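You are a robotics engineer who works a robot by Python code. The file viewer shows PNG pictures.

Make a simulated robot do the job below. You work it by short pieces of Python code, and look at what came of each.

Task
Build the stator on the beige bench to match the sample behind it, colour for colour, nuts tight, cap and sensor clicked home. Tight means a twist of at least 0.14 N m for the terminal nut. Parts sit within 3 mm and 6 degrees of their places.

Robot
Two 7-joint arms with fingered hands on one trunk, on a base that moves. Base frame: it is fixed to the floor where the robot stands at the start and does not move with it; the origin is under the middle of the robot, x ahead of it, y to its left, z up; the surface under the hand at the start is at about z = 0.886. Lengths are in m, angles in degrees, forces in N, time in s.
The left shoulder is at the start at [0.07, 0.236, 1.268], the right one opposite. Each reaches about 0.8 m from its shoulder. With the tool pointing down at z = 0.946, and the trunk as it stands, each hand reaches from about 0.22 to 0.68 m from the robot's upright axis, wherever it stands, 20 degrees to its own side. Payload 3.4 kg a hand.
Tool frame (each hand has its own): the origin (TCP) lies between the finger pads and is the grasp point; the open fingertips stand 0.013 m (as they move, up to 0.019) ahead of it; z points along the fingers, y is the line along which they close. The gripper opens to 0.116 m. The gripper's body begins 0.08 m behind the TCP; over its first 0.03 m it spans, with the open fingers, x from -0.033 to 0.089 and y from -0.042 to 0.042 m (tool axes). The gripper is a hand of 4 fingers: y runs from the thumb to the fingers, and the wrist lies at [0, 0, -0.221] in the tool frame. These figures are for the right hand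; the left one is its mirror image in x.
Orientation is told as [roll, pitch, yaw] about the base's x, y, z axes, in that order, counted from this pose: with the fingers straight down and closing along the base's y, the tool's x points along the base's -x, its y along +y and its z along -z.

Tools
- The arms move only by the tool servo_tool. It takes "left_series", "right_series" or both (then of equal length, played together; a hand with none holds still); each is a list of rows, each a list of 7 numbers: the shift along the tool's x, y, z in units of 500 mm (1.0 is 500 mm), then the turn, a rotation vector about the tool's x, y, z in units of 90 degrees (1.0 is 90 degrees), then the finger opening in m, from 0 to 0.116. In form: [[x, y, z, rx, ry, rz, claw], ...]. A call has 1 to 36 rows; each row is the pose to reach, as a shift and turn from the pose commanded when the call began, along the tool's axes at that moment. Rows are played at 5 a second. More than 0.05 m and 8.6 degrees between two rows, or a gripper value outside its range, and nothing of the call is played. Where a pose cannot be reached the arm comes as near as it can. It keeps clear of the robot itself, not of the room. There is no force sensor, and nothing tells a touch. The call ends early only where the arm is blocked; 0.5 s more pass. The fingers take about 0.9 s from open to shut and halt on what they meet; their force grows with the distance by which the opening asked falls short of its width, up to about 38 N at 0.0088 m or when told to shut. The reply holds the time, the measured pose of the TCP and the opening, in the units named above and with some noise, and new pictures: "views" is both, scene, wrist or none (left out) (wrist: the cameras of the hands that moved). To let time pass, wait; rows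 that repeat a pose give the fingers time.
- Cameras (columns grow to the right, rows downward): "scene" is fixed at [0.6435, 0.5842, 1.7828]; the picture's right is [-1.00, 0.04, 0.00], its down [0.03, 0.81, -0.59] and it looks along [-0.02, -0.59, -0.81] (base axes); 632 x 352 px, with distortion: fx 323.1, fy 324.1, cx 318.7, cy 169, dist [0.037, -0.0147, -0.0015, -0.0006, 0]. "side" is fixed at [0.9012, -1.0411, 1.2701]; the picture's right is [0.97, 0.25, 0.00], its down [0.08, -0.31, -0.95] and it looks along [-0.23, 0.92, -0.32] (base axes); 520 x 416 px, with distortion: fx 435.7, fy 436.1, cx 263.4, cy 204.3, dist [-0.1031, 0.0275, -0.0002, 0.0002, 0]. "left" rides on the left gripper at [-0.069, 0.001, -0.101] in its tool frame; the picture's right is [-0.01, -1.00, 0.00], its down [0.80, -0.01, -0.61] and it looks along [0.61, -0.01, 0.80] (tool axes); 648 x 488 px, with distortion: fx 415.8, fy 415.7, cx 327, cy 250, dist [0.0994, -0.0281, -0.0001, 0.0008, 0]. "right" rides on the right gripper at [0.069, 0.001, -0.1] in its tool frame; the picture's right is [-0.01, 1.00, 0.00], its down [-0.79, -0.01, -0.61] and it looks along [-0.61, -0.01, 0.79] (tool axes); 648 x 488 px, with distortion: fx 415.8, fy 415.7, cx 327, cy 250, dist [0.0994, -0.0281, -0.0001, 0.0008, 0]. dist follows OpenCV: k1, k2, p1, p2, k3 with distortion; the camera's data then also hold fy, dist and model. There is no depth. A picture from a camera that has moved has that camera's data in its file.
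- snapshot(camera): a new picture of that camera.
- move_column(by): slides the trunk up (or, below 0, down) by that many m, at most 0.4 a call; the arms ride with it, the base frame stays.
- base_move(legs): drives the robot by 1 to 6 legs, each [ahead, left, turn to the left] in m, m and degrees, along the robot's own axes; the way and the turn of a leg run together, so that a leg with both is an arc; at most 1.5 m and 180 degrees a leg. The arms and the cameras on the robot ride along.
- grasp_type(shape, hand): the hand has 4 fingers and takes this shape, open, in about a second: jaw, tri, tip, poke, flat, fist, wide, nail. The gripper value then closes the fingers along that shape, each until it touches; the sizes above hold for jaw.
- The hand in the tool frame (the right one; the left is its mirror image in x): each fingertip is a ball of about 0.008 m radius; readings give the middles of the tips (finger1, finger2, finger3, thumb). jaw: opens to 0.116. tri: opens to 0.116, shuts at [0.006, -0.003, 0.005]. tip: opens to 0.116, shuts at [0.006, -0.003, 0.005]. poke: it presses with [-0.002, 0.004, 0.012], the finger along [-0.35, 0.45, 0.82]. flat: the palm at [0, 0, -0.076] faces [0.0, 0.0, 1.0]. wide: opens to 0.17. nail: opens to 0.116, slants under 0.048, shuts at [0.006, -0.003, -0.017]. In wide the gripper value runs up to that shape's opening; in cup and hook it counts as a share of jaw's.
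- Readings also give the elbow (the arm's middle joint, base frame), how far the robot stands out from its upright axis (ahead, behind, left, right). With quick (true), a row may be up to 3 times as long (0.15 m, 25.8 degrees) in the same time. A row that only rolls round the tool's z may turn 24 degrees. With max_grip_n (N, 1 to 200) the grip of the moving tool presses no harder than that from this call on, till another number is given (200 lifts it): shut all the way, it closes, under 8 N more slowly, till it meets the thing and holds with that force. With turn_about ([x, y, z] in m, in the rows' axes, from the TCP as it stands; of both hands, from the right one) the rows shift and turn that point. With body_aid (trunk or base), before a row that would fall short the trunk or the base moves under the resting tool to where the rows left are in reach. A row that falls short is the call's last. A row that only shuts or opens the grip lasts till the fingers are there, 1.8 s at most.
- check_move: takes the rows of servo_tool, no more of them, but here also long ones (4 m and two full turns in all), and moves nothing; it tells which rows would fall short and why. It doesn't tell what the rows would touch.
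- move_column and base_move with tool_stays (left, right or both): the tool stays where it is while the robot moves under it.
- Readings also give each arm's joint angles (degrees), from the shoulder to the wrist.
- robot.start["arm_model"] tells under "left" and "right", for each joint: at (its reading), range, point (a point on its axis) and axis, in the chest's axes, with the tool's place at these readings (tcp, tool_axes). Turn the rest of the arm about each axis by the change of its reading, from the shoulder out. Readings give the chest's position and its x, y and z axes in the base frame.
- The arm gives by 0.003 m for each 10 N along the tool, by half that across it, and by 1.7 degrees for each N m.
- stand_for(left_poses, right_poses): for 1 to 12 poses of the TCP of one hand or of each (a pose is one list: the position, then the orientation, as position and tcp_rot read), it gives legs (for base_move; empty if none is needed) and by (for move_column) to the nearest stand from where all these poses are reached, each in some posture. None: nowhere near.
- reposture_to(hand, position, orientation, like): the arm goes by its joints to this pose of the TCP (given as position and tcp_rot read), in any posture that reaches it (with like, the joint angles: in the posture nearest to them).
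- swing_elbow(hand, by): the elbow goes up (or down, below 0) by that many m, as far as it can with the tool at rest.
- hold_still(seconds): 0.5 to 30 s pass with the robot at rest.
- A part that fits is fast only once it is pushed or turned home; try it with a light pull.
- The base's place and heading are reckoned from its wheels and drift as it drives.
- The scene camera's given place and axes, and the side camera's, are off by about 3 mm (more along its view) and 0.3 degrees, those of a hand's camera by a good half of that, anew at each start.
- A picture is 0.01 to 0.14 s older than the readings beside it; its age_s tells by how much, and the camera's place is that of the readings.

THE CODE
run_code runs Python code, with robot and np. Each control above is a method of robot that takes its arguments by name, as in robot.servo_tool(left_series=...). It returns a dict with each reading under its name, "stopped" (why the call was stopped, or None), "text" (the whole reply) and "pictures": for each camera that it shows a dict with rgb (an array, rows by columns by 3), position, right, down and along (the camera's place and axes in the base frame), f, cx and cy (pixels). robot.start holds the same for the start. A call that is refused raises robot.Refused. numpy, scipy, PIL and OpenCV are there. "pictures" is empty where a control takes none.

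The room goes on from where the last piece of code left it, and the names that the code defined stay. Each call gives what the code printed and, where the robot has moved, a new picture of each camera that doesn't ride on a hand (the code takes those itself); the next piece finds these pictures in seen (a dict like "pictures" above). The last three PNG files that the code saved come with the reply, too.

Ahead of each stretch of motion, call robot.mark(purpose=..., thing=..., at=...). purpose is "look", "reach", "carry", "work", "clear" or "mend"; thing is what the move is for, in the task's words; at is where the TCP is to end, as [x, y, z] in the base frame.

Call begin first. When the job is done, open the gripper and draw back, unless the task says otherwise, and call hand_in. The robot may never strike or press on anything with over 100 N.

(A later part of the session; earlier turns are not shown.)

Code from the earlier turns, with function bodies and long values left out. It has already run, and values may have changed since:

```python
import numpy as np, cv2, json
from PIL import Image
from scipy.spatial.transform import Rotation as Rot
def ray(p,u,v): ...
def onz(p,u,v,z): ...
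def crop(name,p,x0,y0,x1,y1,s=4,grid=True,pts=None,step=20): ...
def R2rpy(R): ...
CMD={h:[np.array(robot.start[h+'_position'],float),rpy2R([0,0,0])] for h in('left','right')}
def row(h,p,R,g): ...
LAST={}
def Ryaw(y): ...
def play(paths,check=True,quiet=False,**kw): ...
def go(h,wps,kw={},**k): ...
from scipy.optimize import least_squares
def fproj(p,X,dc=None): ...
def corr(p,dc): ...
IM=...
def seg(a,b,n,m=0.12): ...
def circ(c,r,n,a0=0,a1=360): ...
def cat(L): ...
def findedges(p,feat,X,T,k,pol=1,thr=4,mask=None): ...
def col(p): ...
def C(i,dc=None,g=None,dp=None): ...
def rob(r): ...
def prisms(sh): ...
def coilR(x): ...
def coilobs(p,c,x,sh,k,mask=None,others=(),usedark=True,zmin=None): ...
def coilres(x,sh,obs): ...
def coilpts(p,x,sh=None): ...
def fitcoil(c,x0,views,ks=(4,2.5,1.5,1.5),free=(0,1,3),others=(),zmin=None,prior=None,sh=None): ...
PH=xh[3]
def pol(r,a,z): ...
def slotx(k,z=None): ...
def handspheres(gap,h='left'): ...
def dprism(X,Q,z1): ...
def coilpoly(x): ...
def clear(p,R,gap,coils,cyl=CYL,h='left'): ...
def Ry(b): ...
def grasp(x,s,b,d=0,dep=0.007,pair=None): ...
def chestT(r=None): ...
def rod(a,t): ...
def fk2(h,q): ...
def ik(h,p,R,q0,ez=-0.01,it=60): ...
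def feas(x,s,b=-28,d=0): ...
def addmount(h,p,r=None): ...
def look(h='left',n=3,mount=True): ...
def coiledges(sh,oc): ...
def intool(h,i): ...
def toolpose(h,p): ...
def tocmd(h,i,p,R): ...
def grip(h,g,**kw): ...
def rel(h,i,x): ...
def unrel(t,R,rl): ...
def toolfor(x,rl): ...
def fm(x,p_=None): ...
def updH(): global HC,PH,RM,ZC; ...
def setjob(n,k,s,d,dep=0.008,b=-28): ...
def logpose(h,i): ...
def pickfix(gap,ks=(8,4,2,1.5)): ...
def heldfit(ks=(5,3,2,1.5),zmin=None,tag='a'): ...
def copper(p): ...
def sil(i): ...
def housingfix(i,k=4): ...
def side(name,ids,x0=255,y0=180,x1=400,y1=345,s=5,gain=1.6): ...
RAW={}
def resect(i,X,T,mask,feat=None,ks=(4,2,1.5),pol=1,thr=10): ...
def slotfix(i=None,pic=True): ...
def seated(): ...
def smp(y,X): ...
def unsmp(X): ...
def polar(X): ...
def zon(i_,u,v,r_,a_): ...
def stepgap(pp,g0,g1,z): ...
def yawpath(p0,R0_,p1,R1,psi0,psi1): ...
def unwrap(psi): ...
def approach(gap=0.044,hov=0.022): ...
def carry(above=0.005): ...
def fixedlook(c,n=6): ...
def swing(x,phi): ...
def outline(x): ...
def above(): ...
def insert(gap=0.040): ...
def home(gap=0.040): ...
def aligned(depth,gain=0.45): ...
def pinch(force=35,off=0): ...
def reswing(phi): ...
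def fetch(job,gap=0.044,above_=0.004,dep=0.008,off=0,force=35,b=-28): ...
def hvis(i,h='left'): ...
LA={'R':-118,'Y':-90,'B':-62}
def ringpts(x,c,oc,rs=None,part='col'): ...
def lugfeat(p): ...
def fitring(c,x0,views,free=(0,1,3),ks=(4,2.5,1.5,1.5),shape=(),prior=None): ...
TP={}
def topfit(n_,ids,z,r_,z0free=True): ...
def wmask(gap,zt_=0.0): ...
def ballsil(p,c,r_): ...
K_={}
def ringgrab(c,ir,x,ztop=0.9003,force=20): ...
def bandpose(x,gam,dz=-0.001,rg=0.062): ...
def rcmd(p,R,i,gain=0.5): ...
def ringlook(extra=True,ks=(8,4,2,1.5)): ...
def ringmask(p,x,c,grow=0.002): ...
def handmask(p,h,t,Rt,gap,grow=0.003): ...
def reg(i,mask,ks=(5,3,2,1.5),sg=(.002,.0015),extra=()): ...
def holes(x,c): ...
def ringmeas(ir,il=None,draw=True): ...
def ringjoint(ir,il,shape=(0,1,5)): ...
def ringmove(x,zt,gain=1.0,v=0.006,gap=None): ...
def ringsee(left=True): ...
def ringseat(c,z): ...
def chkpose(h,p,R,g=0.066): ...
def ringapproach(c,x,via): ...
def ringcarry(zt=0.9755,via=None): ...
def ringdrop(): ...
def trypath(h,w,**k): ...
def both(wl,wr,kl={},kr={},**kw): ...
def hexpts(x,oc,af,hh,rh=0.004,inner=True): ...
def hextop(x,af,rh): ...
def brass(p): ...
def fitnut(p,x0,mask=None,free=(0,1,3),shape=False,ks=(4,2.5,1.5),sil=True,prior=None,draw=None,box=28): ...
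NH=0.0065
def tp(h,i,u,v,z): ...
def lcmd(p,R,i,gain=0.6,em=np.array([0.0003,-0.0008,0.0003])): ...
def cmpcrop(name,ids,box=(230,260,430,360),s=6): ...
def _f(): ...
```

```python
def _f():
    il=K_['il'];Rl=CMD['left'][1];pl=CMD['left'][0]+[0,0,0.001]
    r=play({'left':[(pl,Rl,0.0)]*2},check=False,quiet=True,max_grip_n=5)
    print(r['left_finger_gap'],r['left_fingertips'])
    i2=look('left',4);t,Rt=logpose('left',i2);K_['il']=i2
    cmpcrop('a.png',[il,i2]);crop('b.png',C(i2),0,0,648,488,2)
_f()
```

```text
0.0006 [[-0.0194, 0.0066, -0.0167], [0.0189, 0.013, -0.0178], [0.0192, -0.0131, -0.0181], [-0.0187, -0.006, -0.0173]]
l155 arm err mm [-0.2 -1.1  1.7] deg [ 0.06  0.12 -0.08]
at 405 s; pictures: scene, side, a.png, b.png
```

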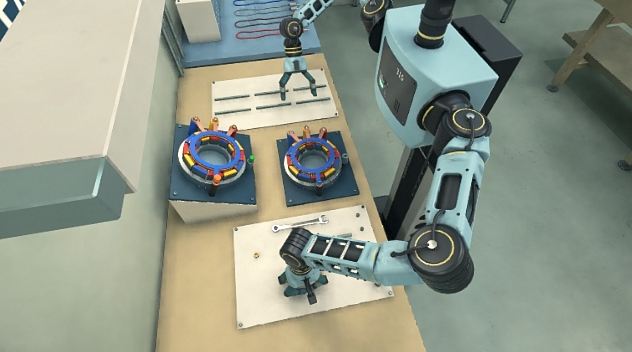

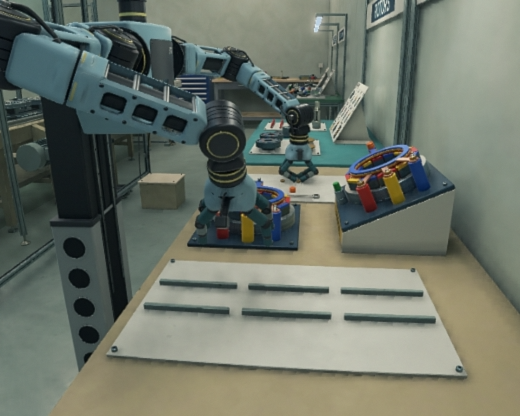

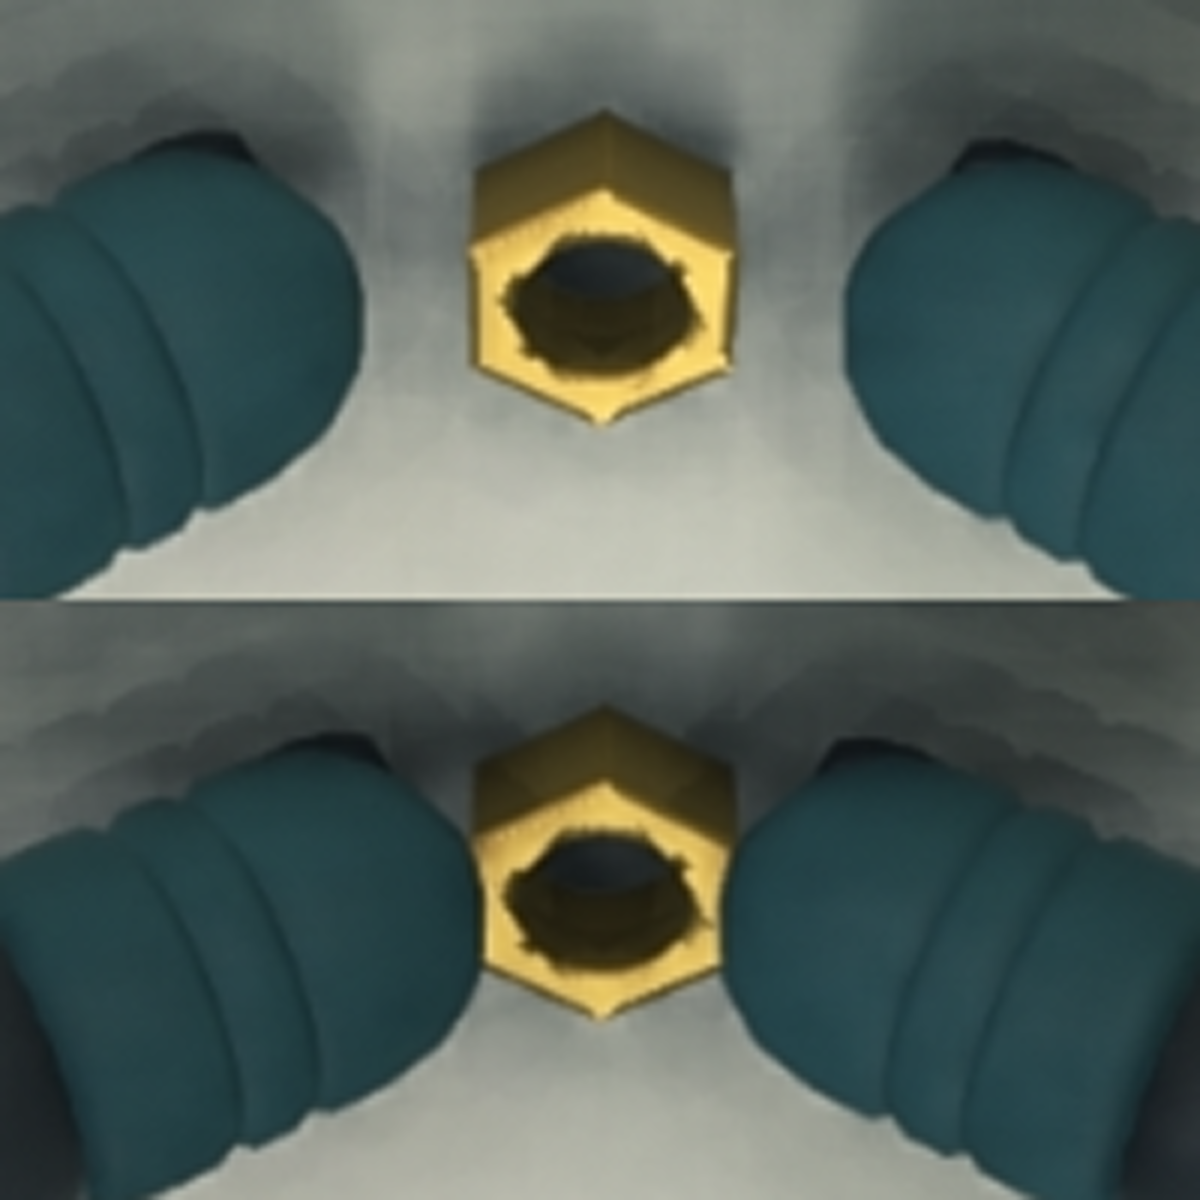

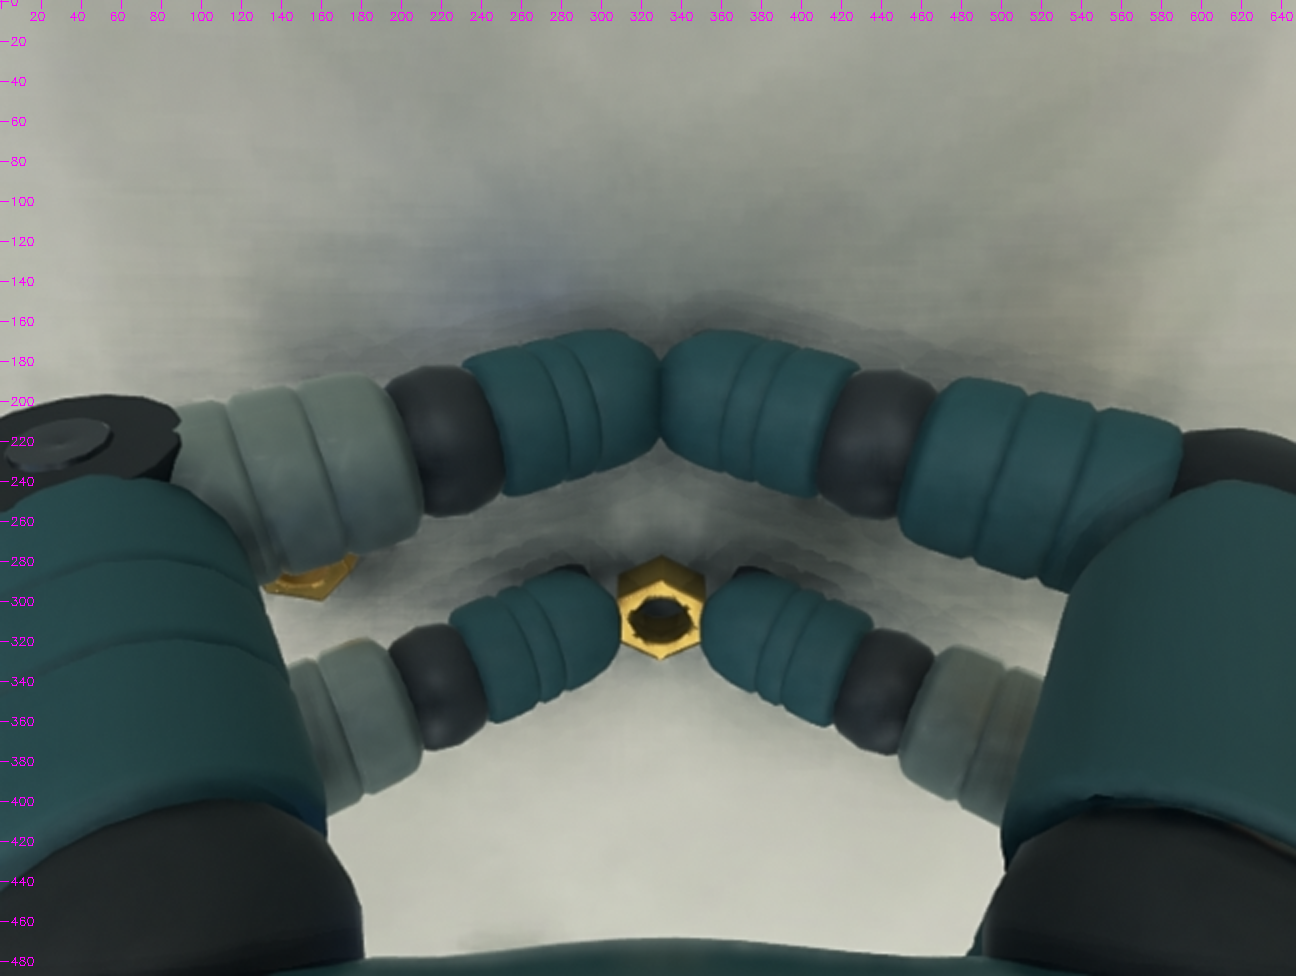

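```python
def _f():
    il=K_['il'];Rl=CMD['left'][1];pl=CMD['left'][0]
    robot.mark(purpose='carry',thing='terminal nut',at=list(TP['B']))
    r=play({'left':[(pl+[0,0,z],Rl,0.0) for z in(0.004,0.012,0.020,0.028)]},check=False,quiet=True)
    print(r['left_finger_gap'],r['left_fingertips'])
    i2=look('left',4);t,Rt=logpose('left',i2);K_['il']=i2
    cmpcrop('a.png',[il,i2])
_f()
```

```text
0.0007 [[-0.0191, 0.0069, -0.0193], [0.0193, 0.009, -0.0194], [0.0193, -0.0091, -0.0196], [-0.0185, -0.0059, -0.0177]]
l156 arm err mm [-0.6 -2.   0.5] deg [ 0.14  0.05 -0.07]
at 406 s; pictures: scene, side, a.png
```

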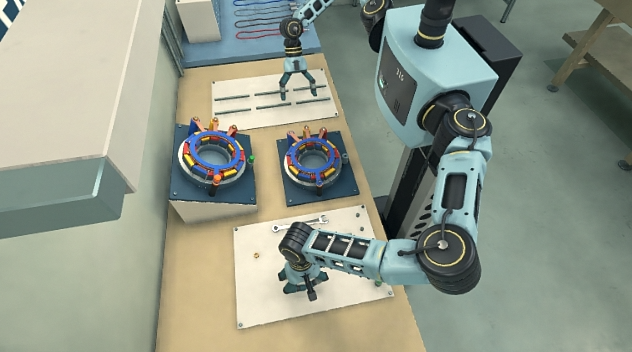

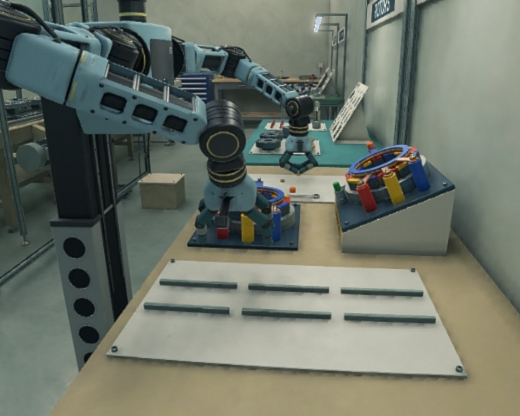

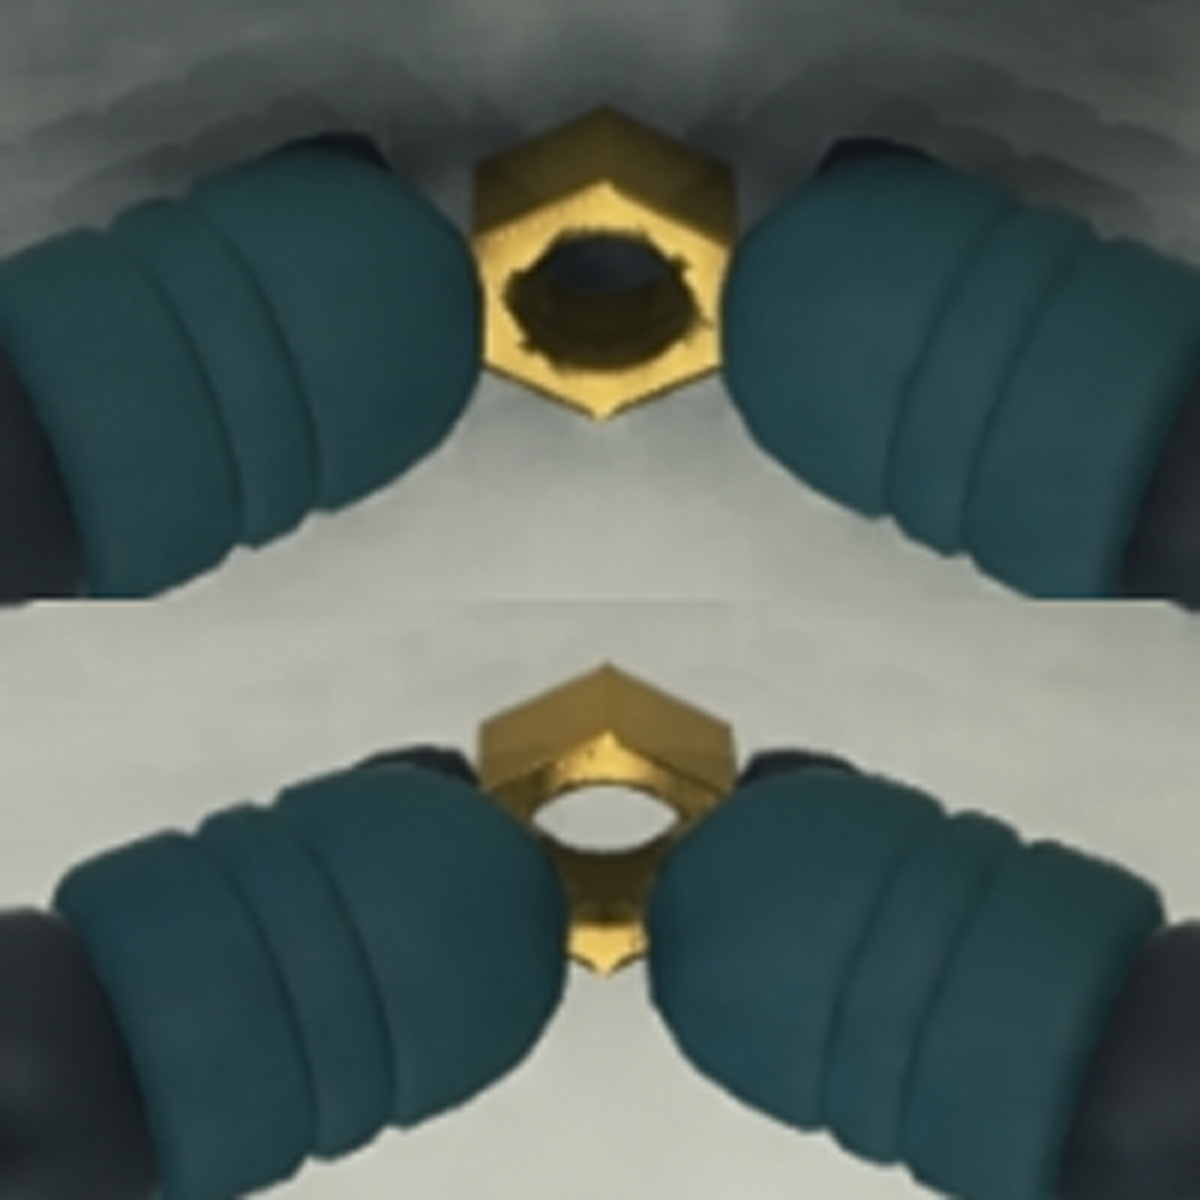

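```python
def tealmask(p,grow=2):
    im=p['rgb'].astype(int);m=((im[...,1]-im[...,0]>12)&(im[...,2]-im[...,0]>12)&(im.sum(2)<330)).astype(np.uint8)
    return cv2.dilate(cv2.morphologyEx(m,cv2.MORPH_OPEN,np.ones((3,3),np.uint8)),np.ones((2*grow+1,2*grow+1),np.uint8))>0
def nutmodel(x,oc):
    """corner points: 6 top, 6 bottom"""
    rc=0.013/np.sqrt(3);V=np.array([[rc*np.cos(a),rc*np.sin(a),z] for z in(0,-NH) for a in np.arange(6)*np.pi/3]);return V@coilR(x).T+x[:3]
def _f():
    il=K_['il'];p=C(il);crop('a.png',p,300,262,362,332,16,step=10)
_f()
```

```text
at 406 s; pictures: a.png
```

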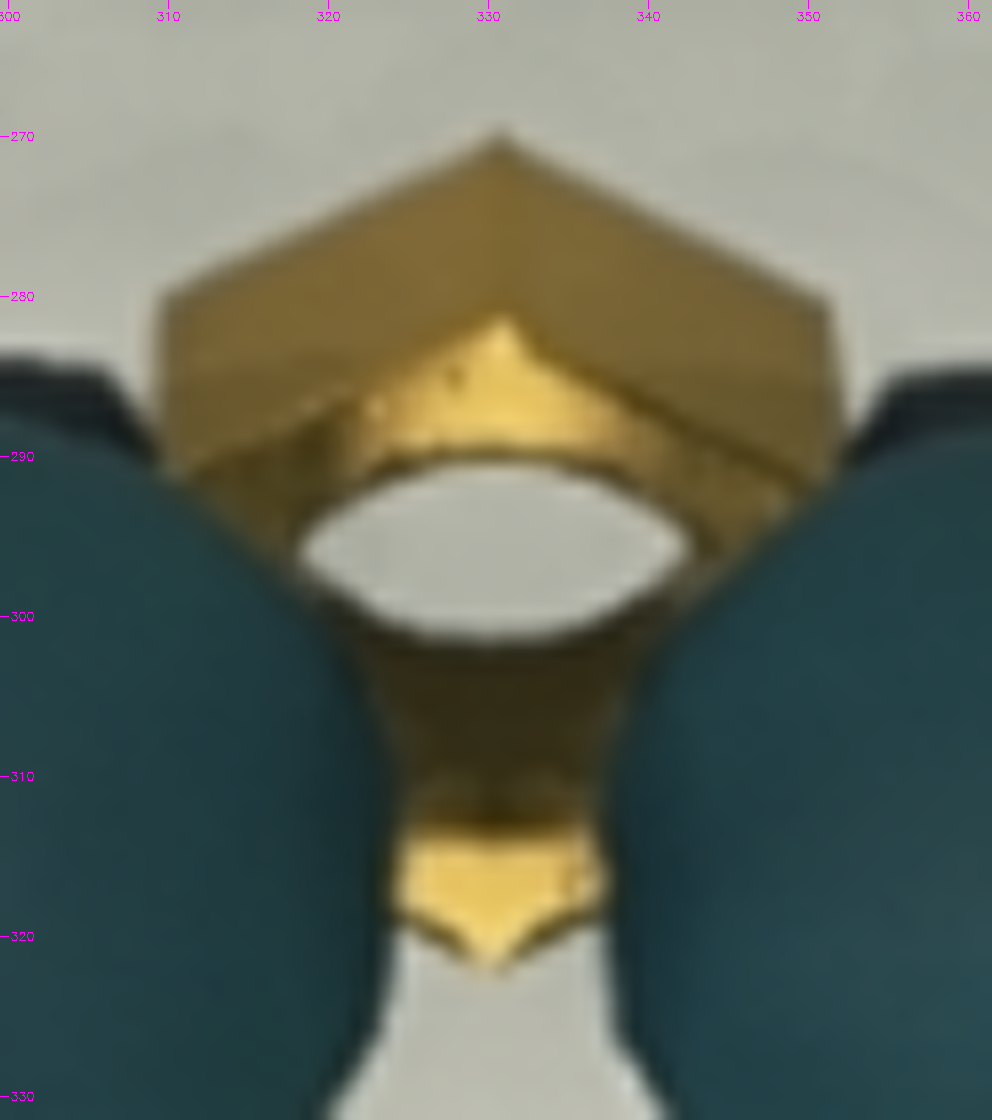

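```python
def nutedges(x,oc,rh=0.0044,af=0.013):
    Rr=coilR(x);o=(oc-x[:3])@Rr;rc=af/np.sqrt(3);V=[np.array([rc*np.cos(a),rc*np.sin(a),0]) for a in np.arange(6)*np.pi/3];dz=np.array([0,0,NH]);L=[]
    sv=[(o-V[k])[:2]@(V[k]+V[(k+1)%6])[:2]/af/np.linalg.norm(o[:2]) for k in range(6)];return V,dz,sv,o,Rr
def nutfit2(p,x0,free=range(6),prior=(.003,.003,.003,10,.2,.2),ks=(4,2.5,1.5),mask=None,draw=None,box=36,others=(),ray_sg=None,hole=True):
    x=np.array(x0,float);free=list(free);views=[(p,tealmask(p) if mask is None else mask)]+list(others)
    def spec(x,p):
        V,dz,sv,o,Rr=nutedges(x,p['position']);L=[];vis=[s>0.15 for s in sv];a0=np.degrees(np.arctan2(o[1],o[0]))
        for k in range(6):
            a,b=V[k],V[(k+1)%6]
            if vis[k]: L+=[seg(a-dz,b-dz,6,0.15),seg(a,b,6,0.15)]
            else: L.append(seg(a,b,6,0.15))
            if vis[k] and not vis[(k+1)%6]: L.append(seg(b-dz,b,4,0.2))
            if not vis[k] and vis[(k+1)%6]: L.append(seg(b,b-dz,4,0.2))
        if hole and o[2]>0.6*np.linalg.norm(o): L+=[circ([0,0,0],0.0044,16),circ(-dz,0.0044,7,a0+140,a0+226)]
        return cat(L)
    for k in ks:
        ob=[]
        for pv,m in views:
            X,T=spec(x,pv);Rr=coilR(x);idx,q,nn=findedges(pv,col(pv),X@Rr.T+x[:3],T@Rr.T,k,0,12,m);ob.append((pv,X[idx],q[idx],nn[idx]))
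        def mk(y): a=x.copy();a[free]=y;return a
        def raw(y):
            a=mk(y);return np.concatenate([((fproj(pv,X@coilR(a).T+a[:3])-q)*nn).sum(1) for pv,X,q,nn in ob if len(X)])
        s=least_squares(lambda y:np.concatenate([rob(raw(y)/0.4),(y-np.array(x0)[free])/np.array(prior)[free]]),x[free],x_scale=np.array([.001,.001,.001,2,.05,.05])[free]);r=raw(s.x);x=mk(s.x)
    if draw:
        u,v=fproj(p,x[:3])[0].astype(int);crop(draw,p,max(u-box,0),max(v-box-5,0),u+box,v+box-5,int(900/box/2),pts=fproj(p,spec(x,p)[0]@coilR(x).T+x[:3]),step=10)
    return x,(len(r),int((np.abs(r)<0.7).sum()),round(float(np.median(np.abs(r))),2))
def toolnut(i,x):
    rl=rel('left',i,x);d=rl[1]@[0,0,-1];c=rl[1]@[1,0,0];return rl[0].round(4),'down axis deg',np.degrees(d[:2]).round(1),'corner',round((np.degrees(np.arctan2(c[1],c[0]))+30)%60-30,1)
def _f():
    for i,z in(('l154',-0.0147),('l155',-0.0145),('l156',-0.0115)):
        t,Rt=toolpose('left',IM[i][1]);v={'l154':311,'l155':310,'l156':302}[i];c=t+Rt@tp('left',i,330.5,v,z)
        x,q=nutfit2(C(i),[*c,106.4,0,0],draw='a.png' if i=='l156' else 'b.png');print(i,x.round(4),q,toolnut(i,x))
    K_['nut']=x
_f()
```

```text
l154 [  0.6792   0.2949   0.89   107.2503   0.0321  -0.0303] (72, 48, 0.29) (array([ 0.0228, -0.0008, -0.0119]), 'down axis deg', array([ 3.9, -2.2]), 'corner', np.float64(-0.9))
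l155 [  0.6791   0.296    0.8912 106.5226   0.0429  -0.0262] (57, 46, 0.26) (array([ 0.0212, -0.0008, -0.0131]), 'down axis deg', array([ 3.3, -2.2]), 'corner', np.float64(-0.2))
l156 [  0.6787   0.296    0.9156 107.1299  -0.0352  -0.0133] (44, 40, 0.1) (array([ 0.0205, -0.0011, -0.0107]), 'down axis deg', array([ 7.4, -0.1]), 'corner', np.float64(-0.7))
at 406 s; pictures: b.png, a.png
```

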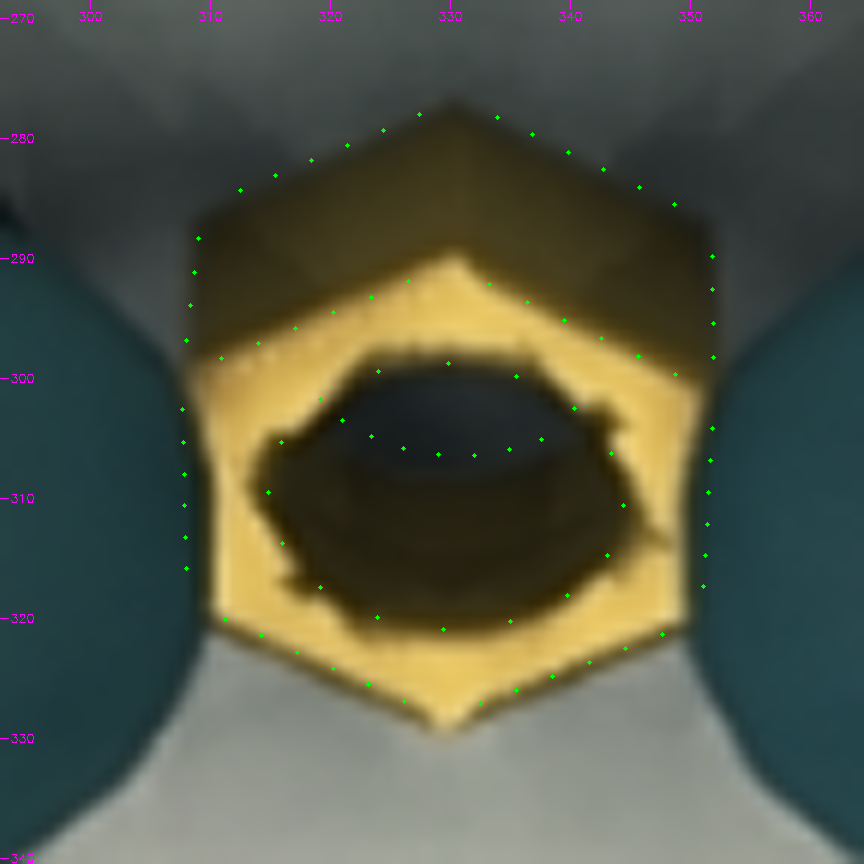

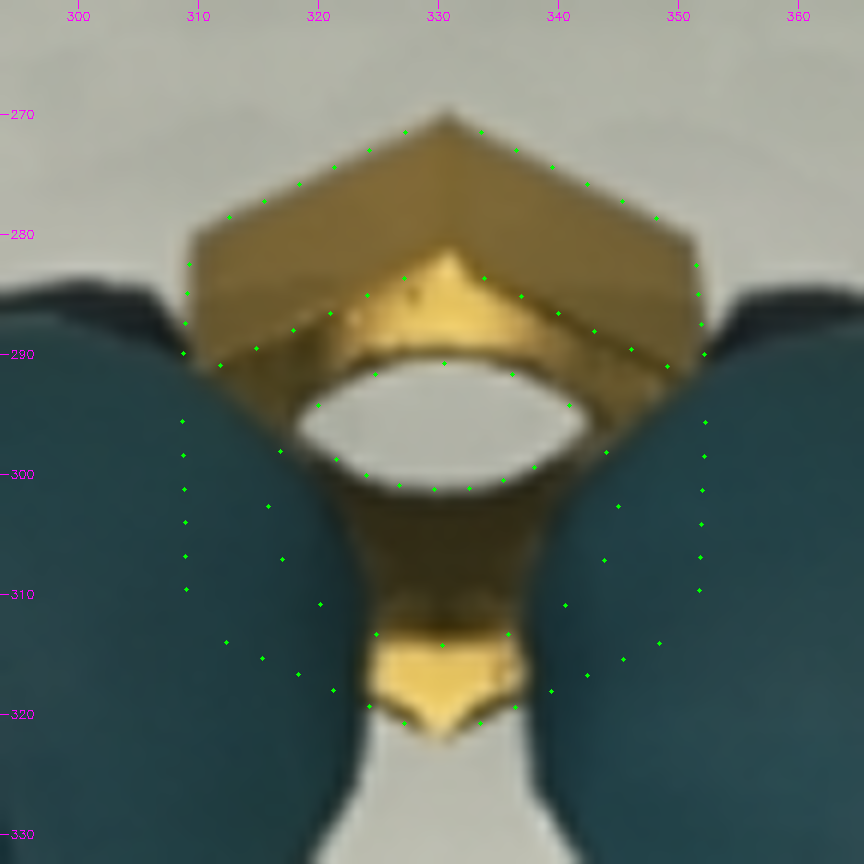

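```python
NB=-7.5
def nutpose(c,ztop,yaw,NP=None,b=None):
    Rl=Ryaw(yaw)@Ry(NB if b is None else b);return np.array([c[0],c[1],ztop])-Rl@(K_['NP'] if NP is None else NP),Rl
K_['NP']=np.array([0.0203,-0.0011,-0.0109])
def _f():
    p0,Rs=CMD['left']
    for y0 in(185,192,199):
        p,Rl=nutpose(TP['B'],0.978,y0);pm,Rm=nutpose(p0*0.6+0.4*TP['B'],1.01,140)
        P=[(pm,Rm),(p+[0,0,0.02],Rl),(p,Rl)]+[nutpose(TP['B'],0.972,y) for y in np.arange(y0-15,-165,-15)]
        # rows are relative to the start pose; keep each step small
        c=robot.check_move(left_series=[row('left',a,b,0.0) for a,b in P]);print(y0,len(P),c['text'].split('\n')[0][:300])
_f()
```

```text
185 26 left hand would fall short: row 21, 26 (row 21: the arm would meet the robot's body; short by 0.003 m and 208.0 degrees; another posture of the arm reaches the last pose; with body_aid the robot looks for a place from which the rows are in reach)
192 26 left hand would fall short: row 21 (row 21: the arm would meet the robot's body; short by 0.004 m and 215.0 degrees; another posture of the arm reaches the last pose; with body_aid the robot looks for a place from which the rows are in reach)
199 27 left hand would fall short: row 22, 27 (row 22: the arm would meet the robot's body; short by 0.004 m and 206.0 degrees; another posture of the arm reaches the last pose; with body_aid the robot looks for a place from which the rows are in reach)
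at 406 s; pictures: scene, side
```

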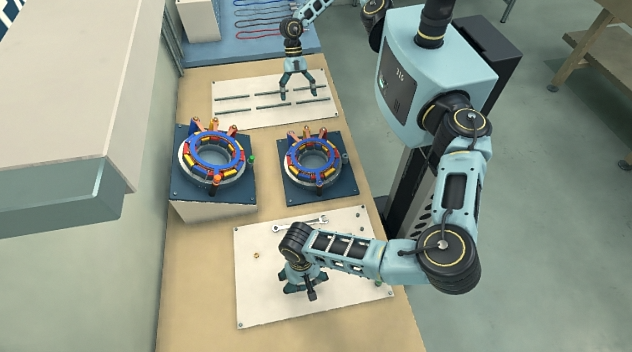

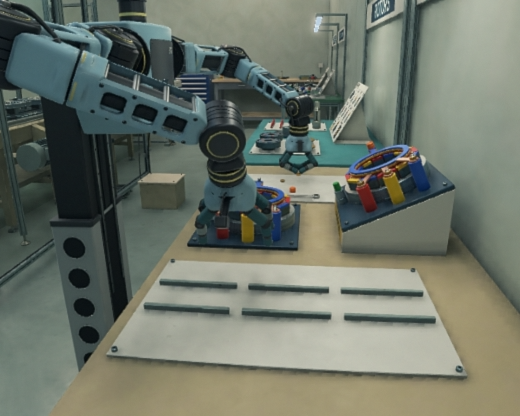

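```python
def nutcarry(c,y0,zt,via=None):
    robot.mark(purpose='carry',thing='terminal nut',at=[float(v) for v in nutpose(TP[c],TP[c][2]+0.004,y0)[0]])
    p0,Rs=CMD['left'];ys=R2rpy(Rs)[2];p,Rl=nutpose(TP[c],zt,y0);p=p-EML
    a,_=nutpose(p0*0.75+0.25*TP[c],1.0,ys);b,_=nutpose(TP[c],1.0,y0)
    go('left',[([a[0],a[1],0.985],Ryaw(ys+(y0-ys)*0.25)@Ry(NB),None,0.03),([b[0],b[1],0.995],Rl,None,0.035),(p,Rl,None,0.01)],blend=0.03,ease=2,kw=dict(quiet=True))
    print(LAST['left_joint angles'],LAST['left_fingertips'])
EML=np.array([-0.0006,-0.0005,0.0009])
def nutviews(c):
    il=look('left',4);ir=look('right',4);logpose('left',il);K_['il']=il;K_['i']=ir
    crop('a.png',C(il),230,200,430,360,6,step=10)
    u,v=fproj(C(ir),TP[c])[0].astype(int);crop('b.png',C(ir),u-50,v-35,u+50,v+55,10,step=10);return il,ir
nutcarry('B',195,0.9785)
il,ir=nutviews('B');crop('c.png',C(il),0,0,648,488,2)
```

```text
[97.8, -18.3, -114.1, 69.4, -64.7, 68.9, 172.4] [[-0.0191, 0.0069, -0.0193], [0.0193, 0.009, -0.0194], [0.0193, -0.0091, -0.0196], [-0.0185, -0.0059, -0.0177]]
l157 arm err mm [-1.1  0.6  3.4] deg [-0.06 -0.08 -0.18]
at 411 s; pictures: scene, side, a.png, b.png, c.png
```

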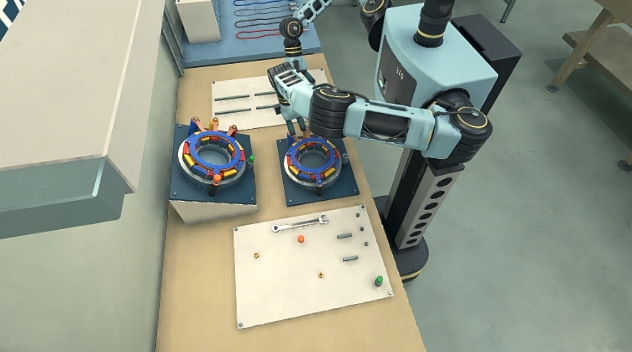

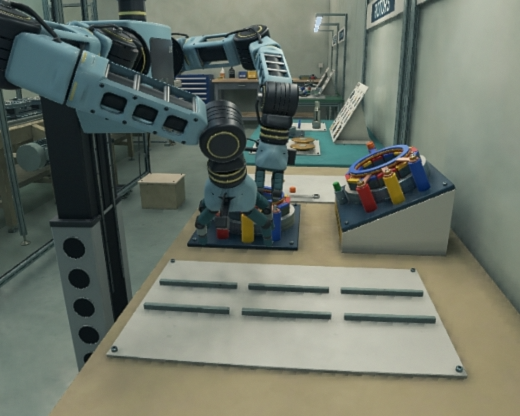

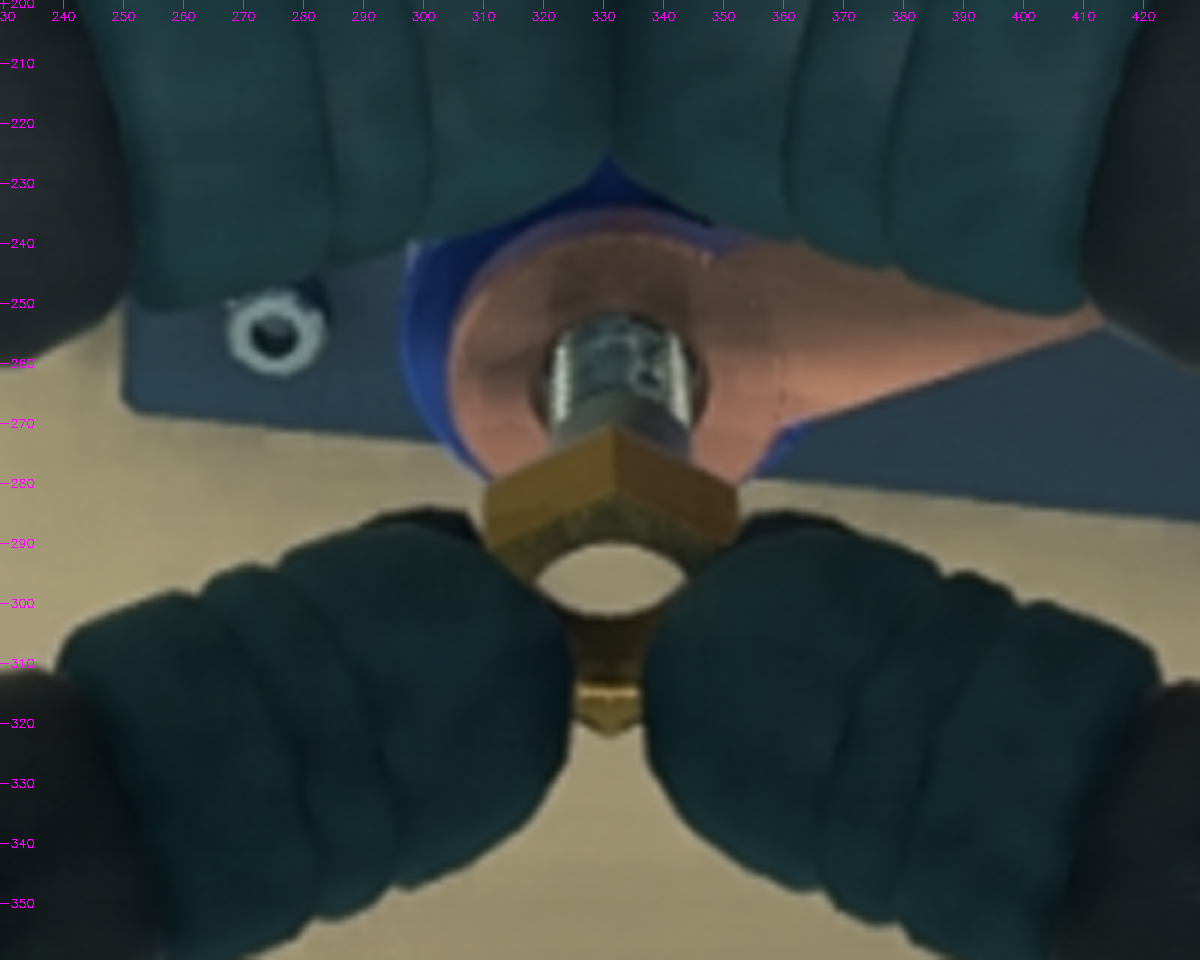

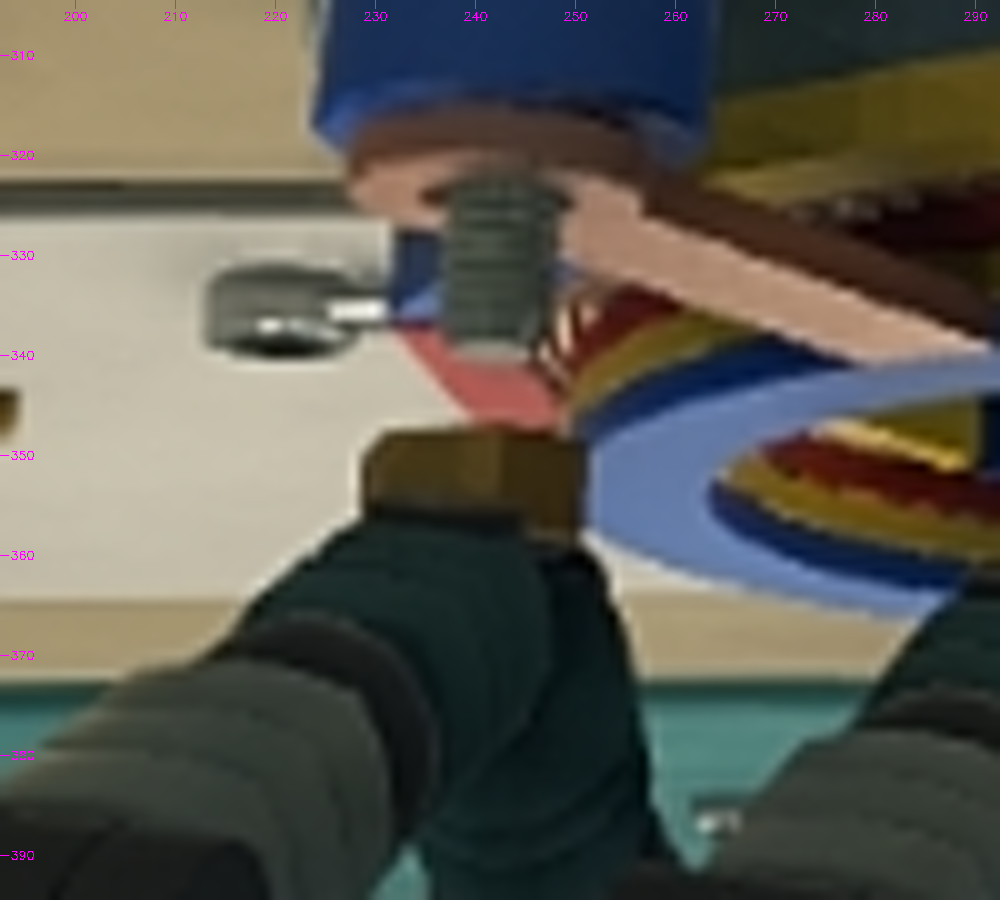

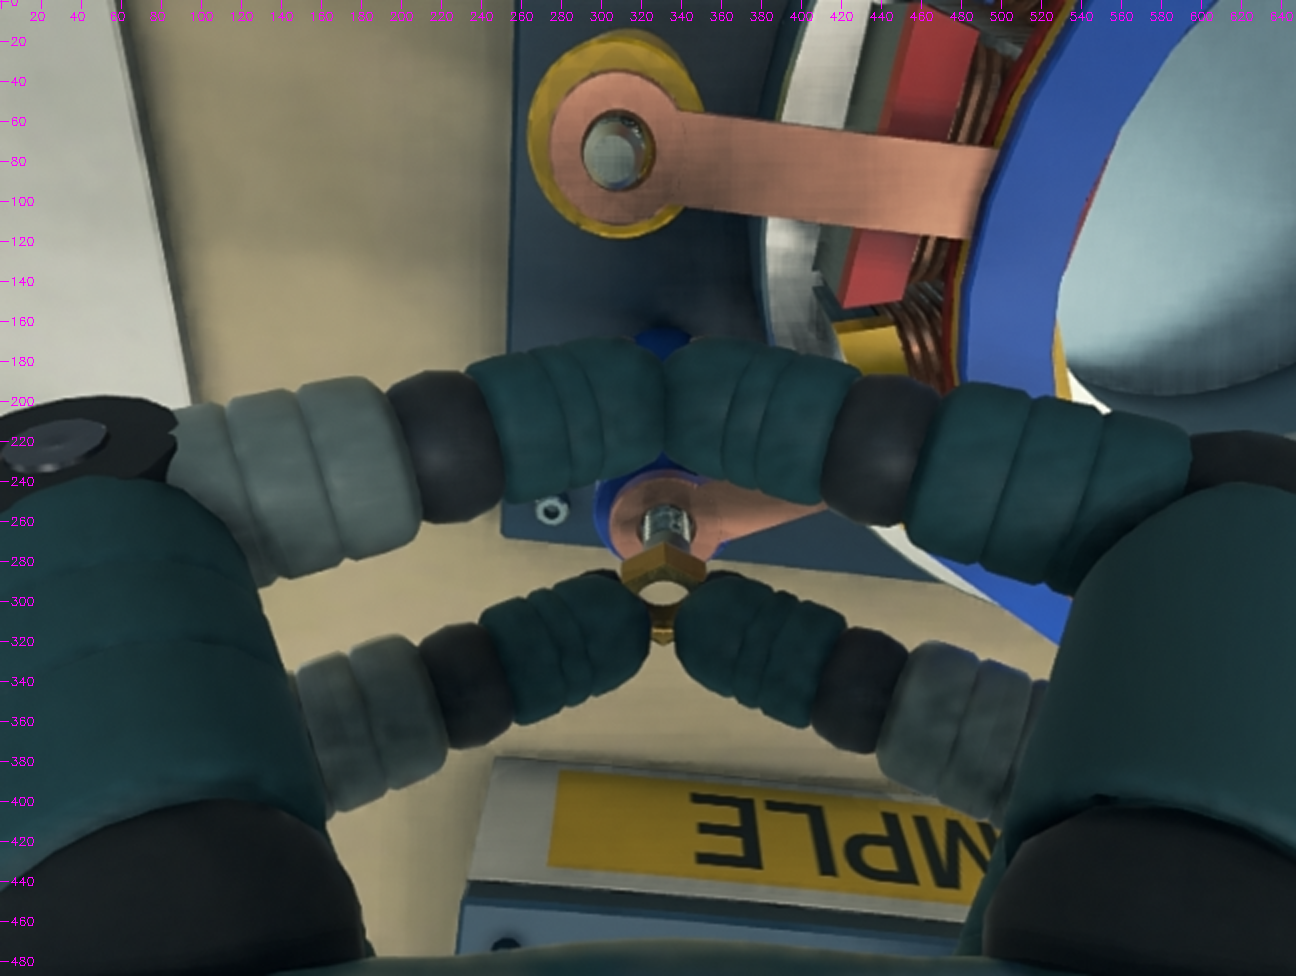

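```python
STUD={c:pol(0.1243,LA[c],z) for c,z in(('R',0.9601),('Y',0.9642),('B',0.9684))}
LUGZ={'R':0.9500,'Y':0.9541,'B':0.9583}
def cylsil(c,r,z0,z1,o,n=8):
    d=(o-c)[:2];D=np.linalg.norm(d);a=np.arctan2(d[1],d[0]);b=np.arccos(min(r/D,1));L=[]
    for s in(1,-1):
        q=c[:2]+r*np.array([np.cos(a+s*b),np.sin(a+s*b)]);L.append(seg([*q,z0],[*q,z1],n,0.05) if s>0 else seg([*q,z1],[*q,z0],n,0.05))
    return cat(L)
def postmodel(c,o,stud=True):
    s=STUD[c];zl=LUGZ[c];a0=np.degrees(np.arctan2(*(o-s)[1::-1]));at=PH+LA[c]+180;L=[]
    el=np.degrees(np.arctan2(o[2]-zl,np.linalg.norm((o-s)[:2])))
    X,T=circ([s[0],s[1],zl],0.0095,36,at+45,at+315);L.append((X,T))
    if el<35:
        L+=[cylsil(s,0.013,0.905,zl-0.006,o,14),circ([s[0],s[1],zl-0.004],0.013,14,a0-70,a0+70)]
    else:
        X,T=circ([s[0],s[1],zl-0.004],0.013,30,at+50,at+310);k=np.cos(np.arctan2(X[:,1]-s[1],X[:,0]-s[0])-np.radians(a0))>-0.3;L.append((X[k],T[k]))
    if stud: L.append(cylsil(s,0.0038,zl+0.001,s[2]-0.0015,o,5))
    return cat(L)
def brassmask(p,x,grow=2):
    m=np.zeros(p['rgb'].shape[:2],np.uint8);cv2.fillConvexPoly(m,cv2.convexHull(fproj(p,nutmodel(x,None)).round().astype(np.int32)),1);return cv2.dilate(m,np.ones((2*grow+1,2*grow+1),np.uint8))>0
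def shiftreg(i,X,T,mask,ks=(6,3,1.5)):
    """turn the camera of picture i (2 angles) so that the model fits"""
    h=IM[i][0];RAW.setdefault(i,IM[i][1]);IM[i]=(h,RAW[i]);p=C(i);y=np.zeros(6);f=col(p);m_=np.linalg.norm(X.mean(0)-p['position'])
    def full(y2): return np.array([0,0,0,y2[0],y2[1],0])
    y2=np.zeros(2)
    for k in ks:
        idx,q,nn=findedges(corr(p,full(y2)),f,X,T,k,0,12,mask)
        raw=lambda y:((fproj(p,X[idx],full(y))-q[idx])*nn[idx]).sum(1)
        y2=least_squares(lambda y:np.concatenate([rob(raw(y)/0.5),y/0.004]),y2,x_scale=0.001).x
    r=raw(y2);IM[i]=(h,corr(RAW[i],full(y2)));return (y2*1000).round(1),(len(r),int((np.abs(r)<0.7).sum()),round(float(np.median(np.abs(r))),2))
def overlay(p,box,s,pts):
    crop('tmp.png',p,*box,s,pts=pts,step=10);return np.array(Image.open('tmp.png'))
def nutmeas(c,il,ir,x0=None,held=True,free=range(6),prior=(.002,.002,.002,5,.06,.06),verbose=True):
    IM[il]=('left',RAW.get(il,IM[il][1]));t,Rt=toolpose('left',IM[il][1])
    if x0 is None:
        x0=np.array([*(t+Rt@K_['NP']),R2rpy(Rt)[2],0,0])
    pl,pr=C(il),C(ir);ml=tealmask(pl)
    def dk(p):
        im=p['rgb'].astype(int);return tealmask(p,1)
    a=shiftreg(il,*postmodel(c,pl['position']),ml|brassmask(pl,x0));b=shiftreg(ir,*postmodel(c,pr['position']),dk(pr)|brassmask(pr,x0))
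    pl,pr=C(il),C(ir);t,Rt=toolpose('left',IM[il][1])
    if held: x0=np.array([*(t+Rt@K_['NP']),R2rpy(Rt)[2],0,0])
    x,q=nutfit2(pl,x0,free=free,prior=prior,mask=ml,others=[(pr,dk(pr))],ks=(4,2.5,1.5,1.5))
    e=x[:3]-STUD[c]
    if verbose: print('reg',a,b,'\nnut',x.round(4),q,'off mm',(e[:2]*1000).round(1),'bottom over tip',round((e[2]-NH)*1000,1),'over lug',round((x[2]-NH-LUGZ[c])*1000,1),'\nin tool',toolnut(il,x))
    def pts(p): return fproj(p,np.concatenate([postmodel(c,p['position'])[0],nutmodel(x,None)]))
    u,v=fproj(pl,x[:3])[0].astype(int);A=overlay(pl,(u-45,v-70,u+45,v+35),8,pts(pl));u,v=fproj(pr,STUD[c])[0].astype(int);B=overlay(pr,(u-30,v-35,u+30,v+35),12,pts(pr))
    Image.fromarray(np.concatenate([A,B],1)).save('a.png');K_['nut']=x;return x
xn=nutmeas('B',il,ir)
```

```text
reg (array([-2. , -0.6]), (8, 7, 0.27)) (array([1.4, 0.5]), (53, 32, 0.59)) 
nut [   0.7088   -0.1796    0.981  -165.6522   -0.014    -0.0381] (80, 68, 0.27) off mm [-0.6 -0.8] bottom over tip 6.1 over lug 16.2 
in tool (array([ 0.0201, -0.0014, -0.0112]), 'down axis deg', array([9.3, 1.3]), 'corner', np.float64(0.5))
at 411 s; pictures: tmp.png, a.png
```

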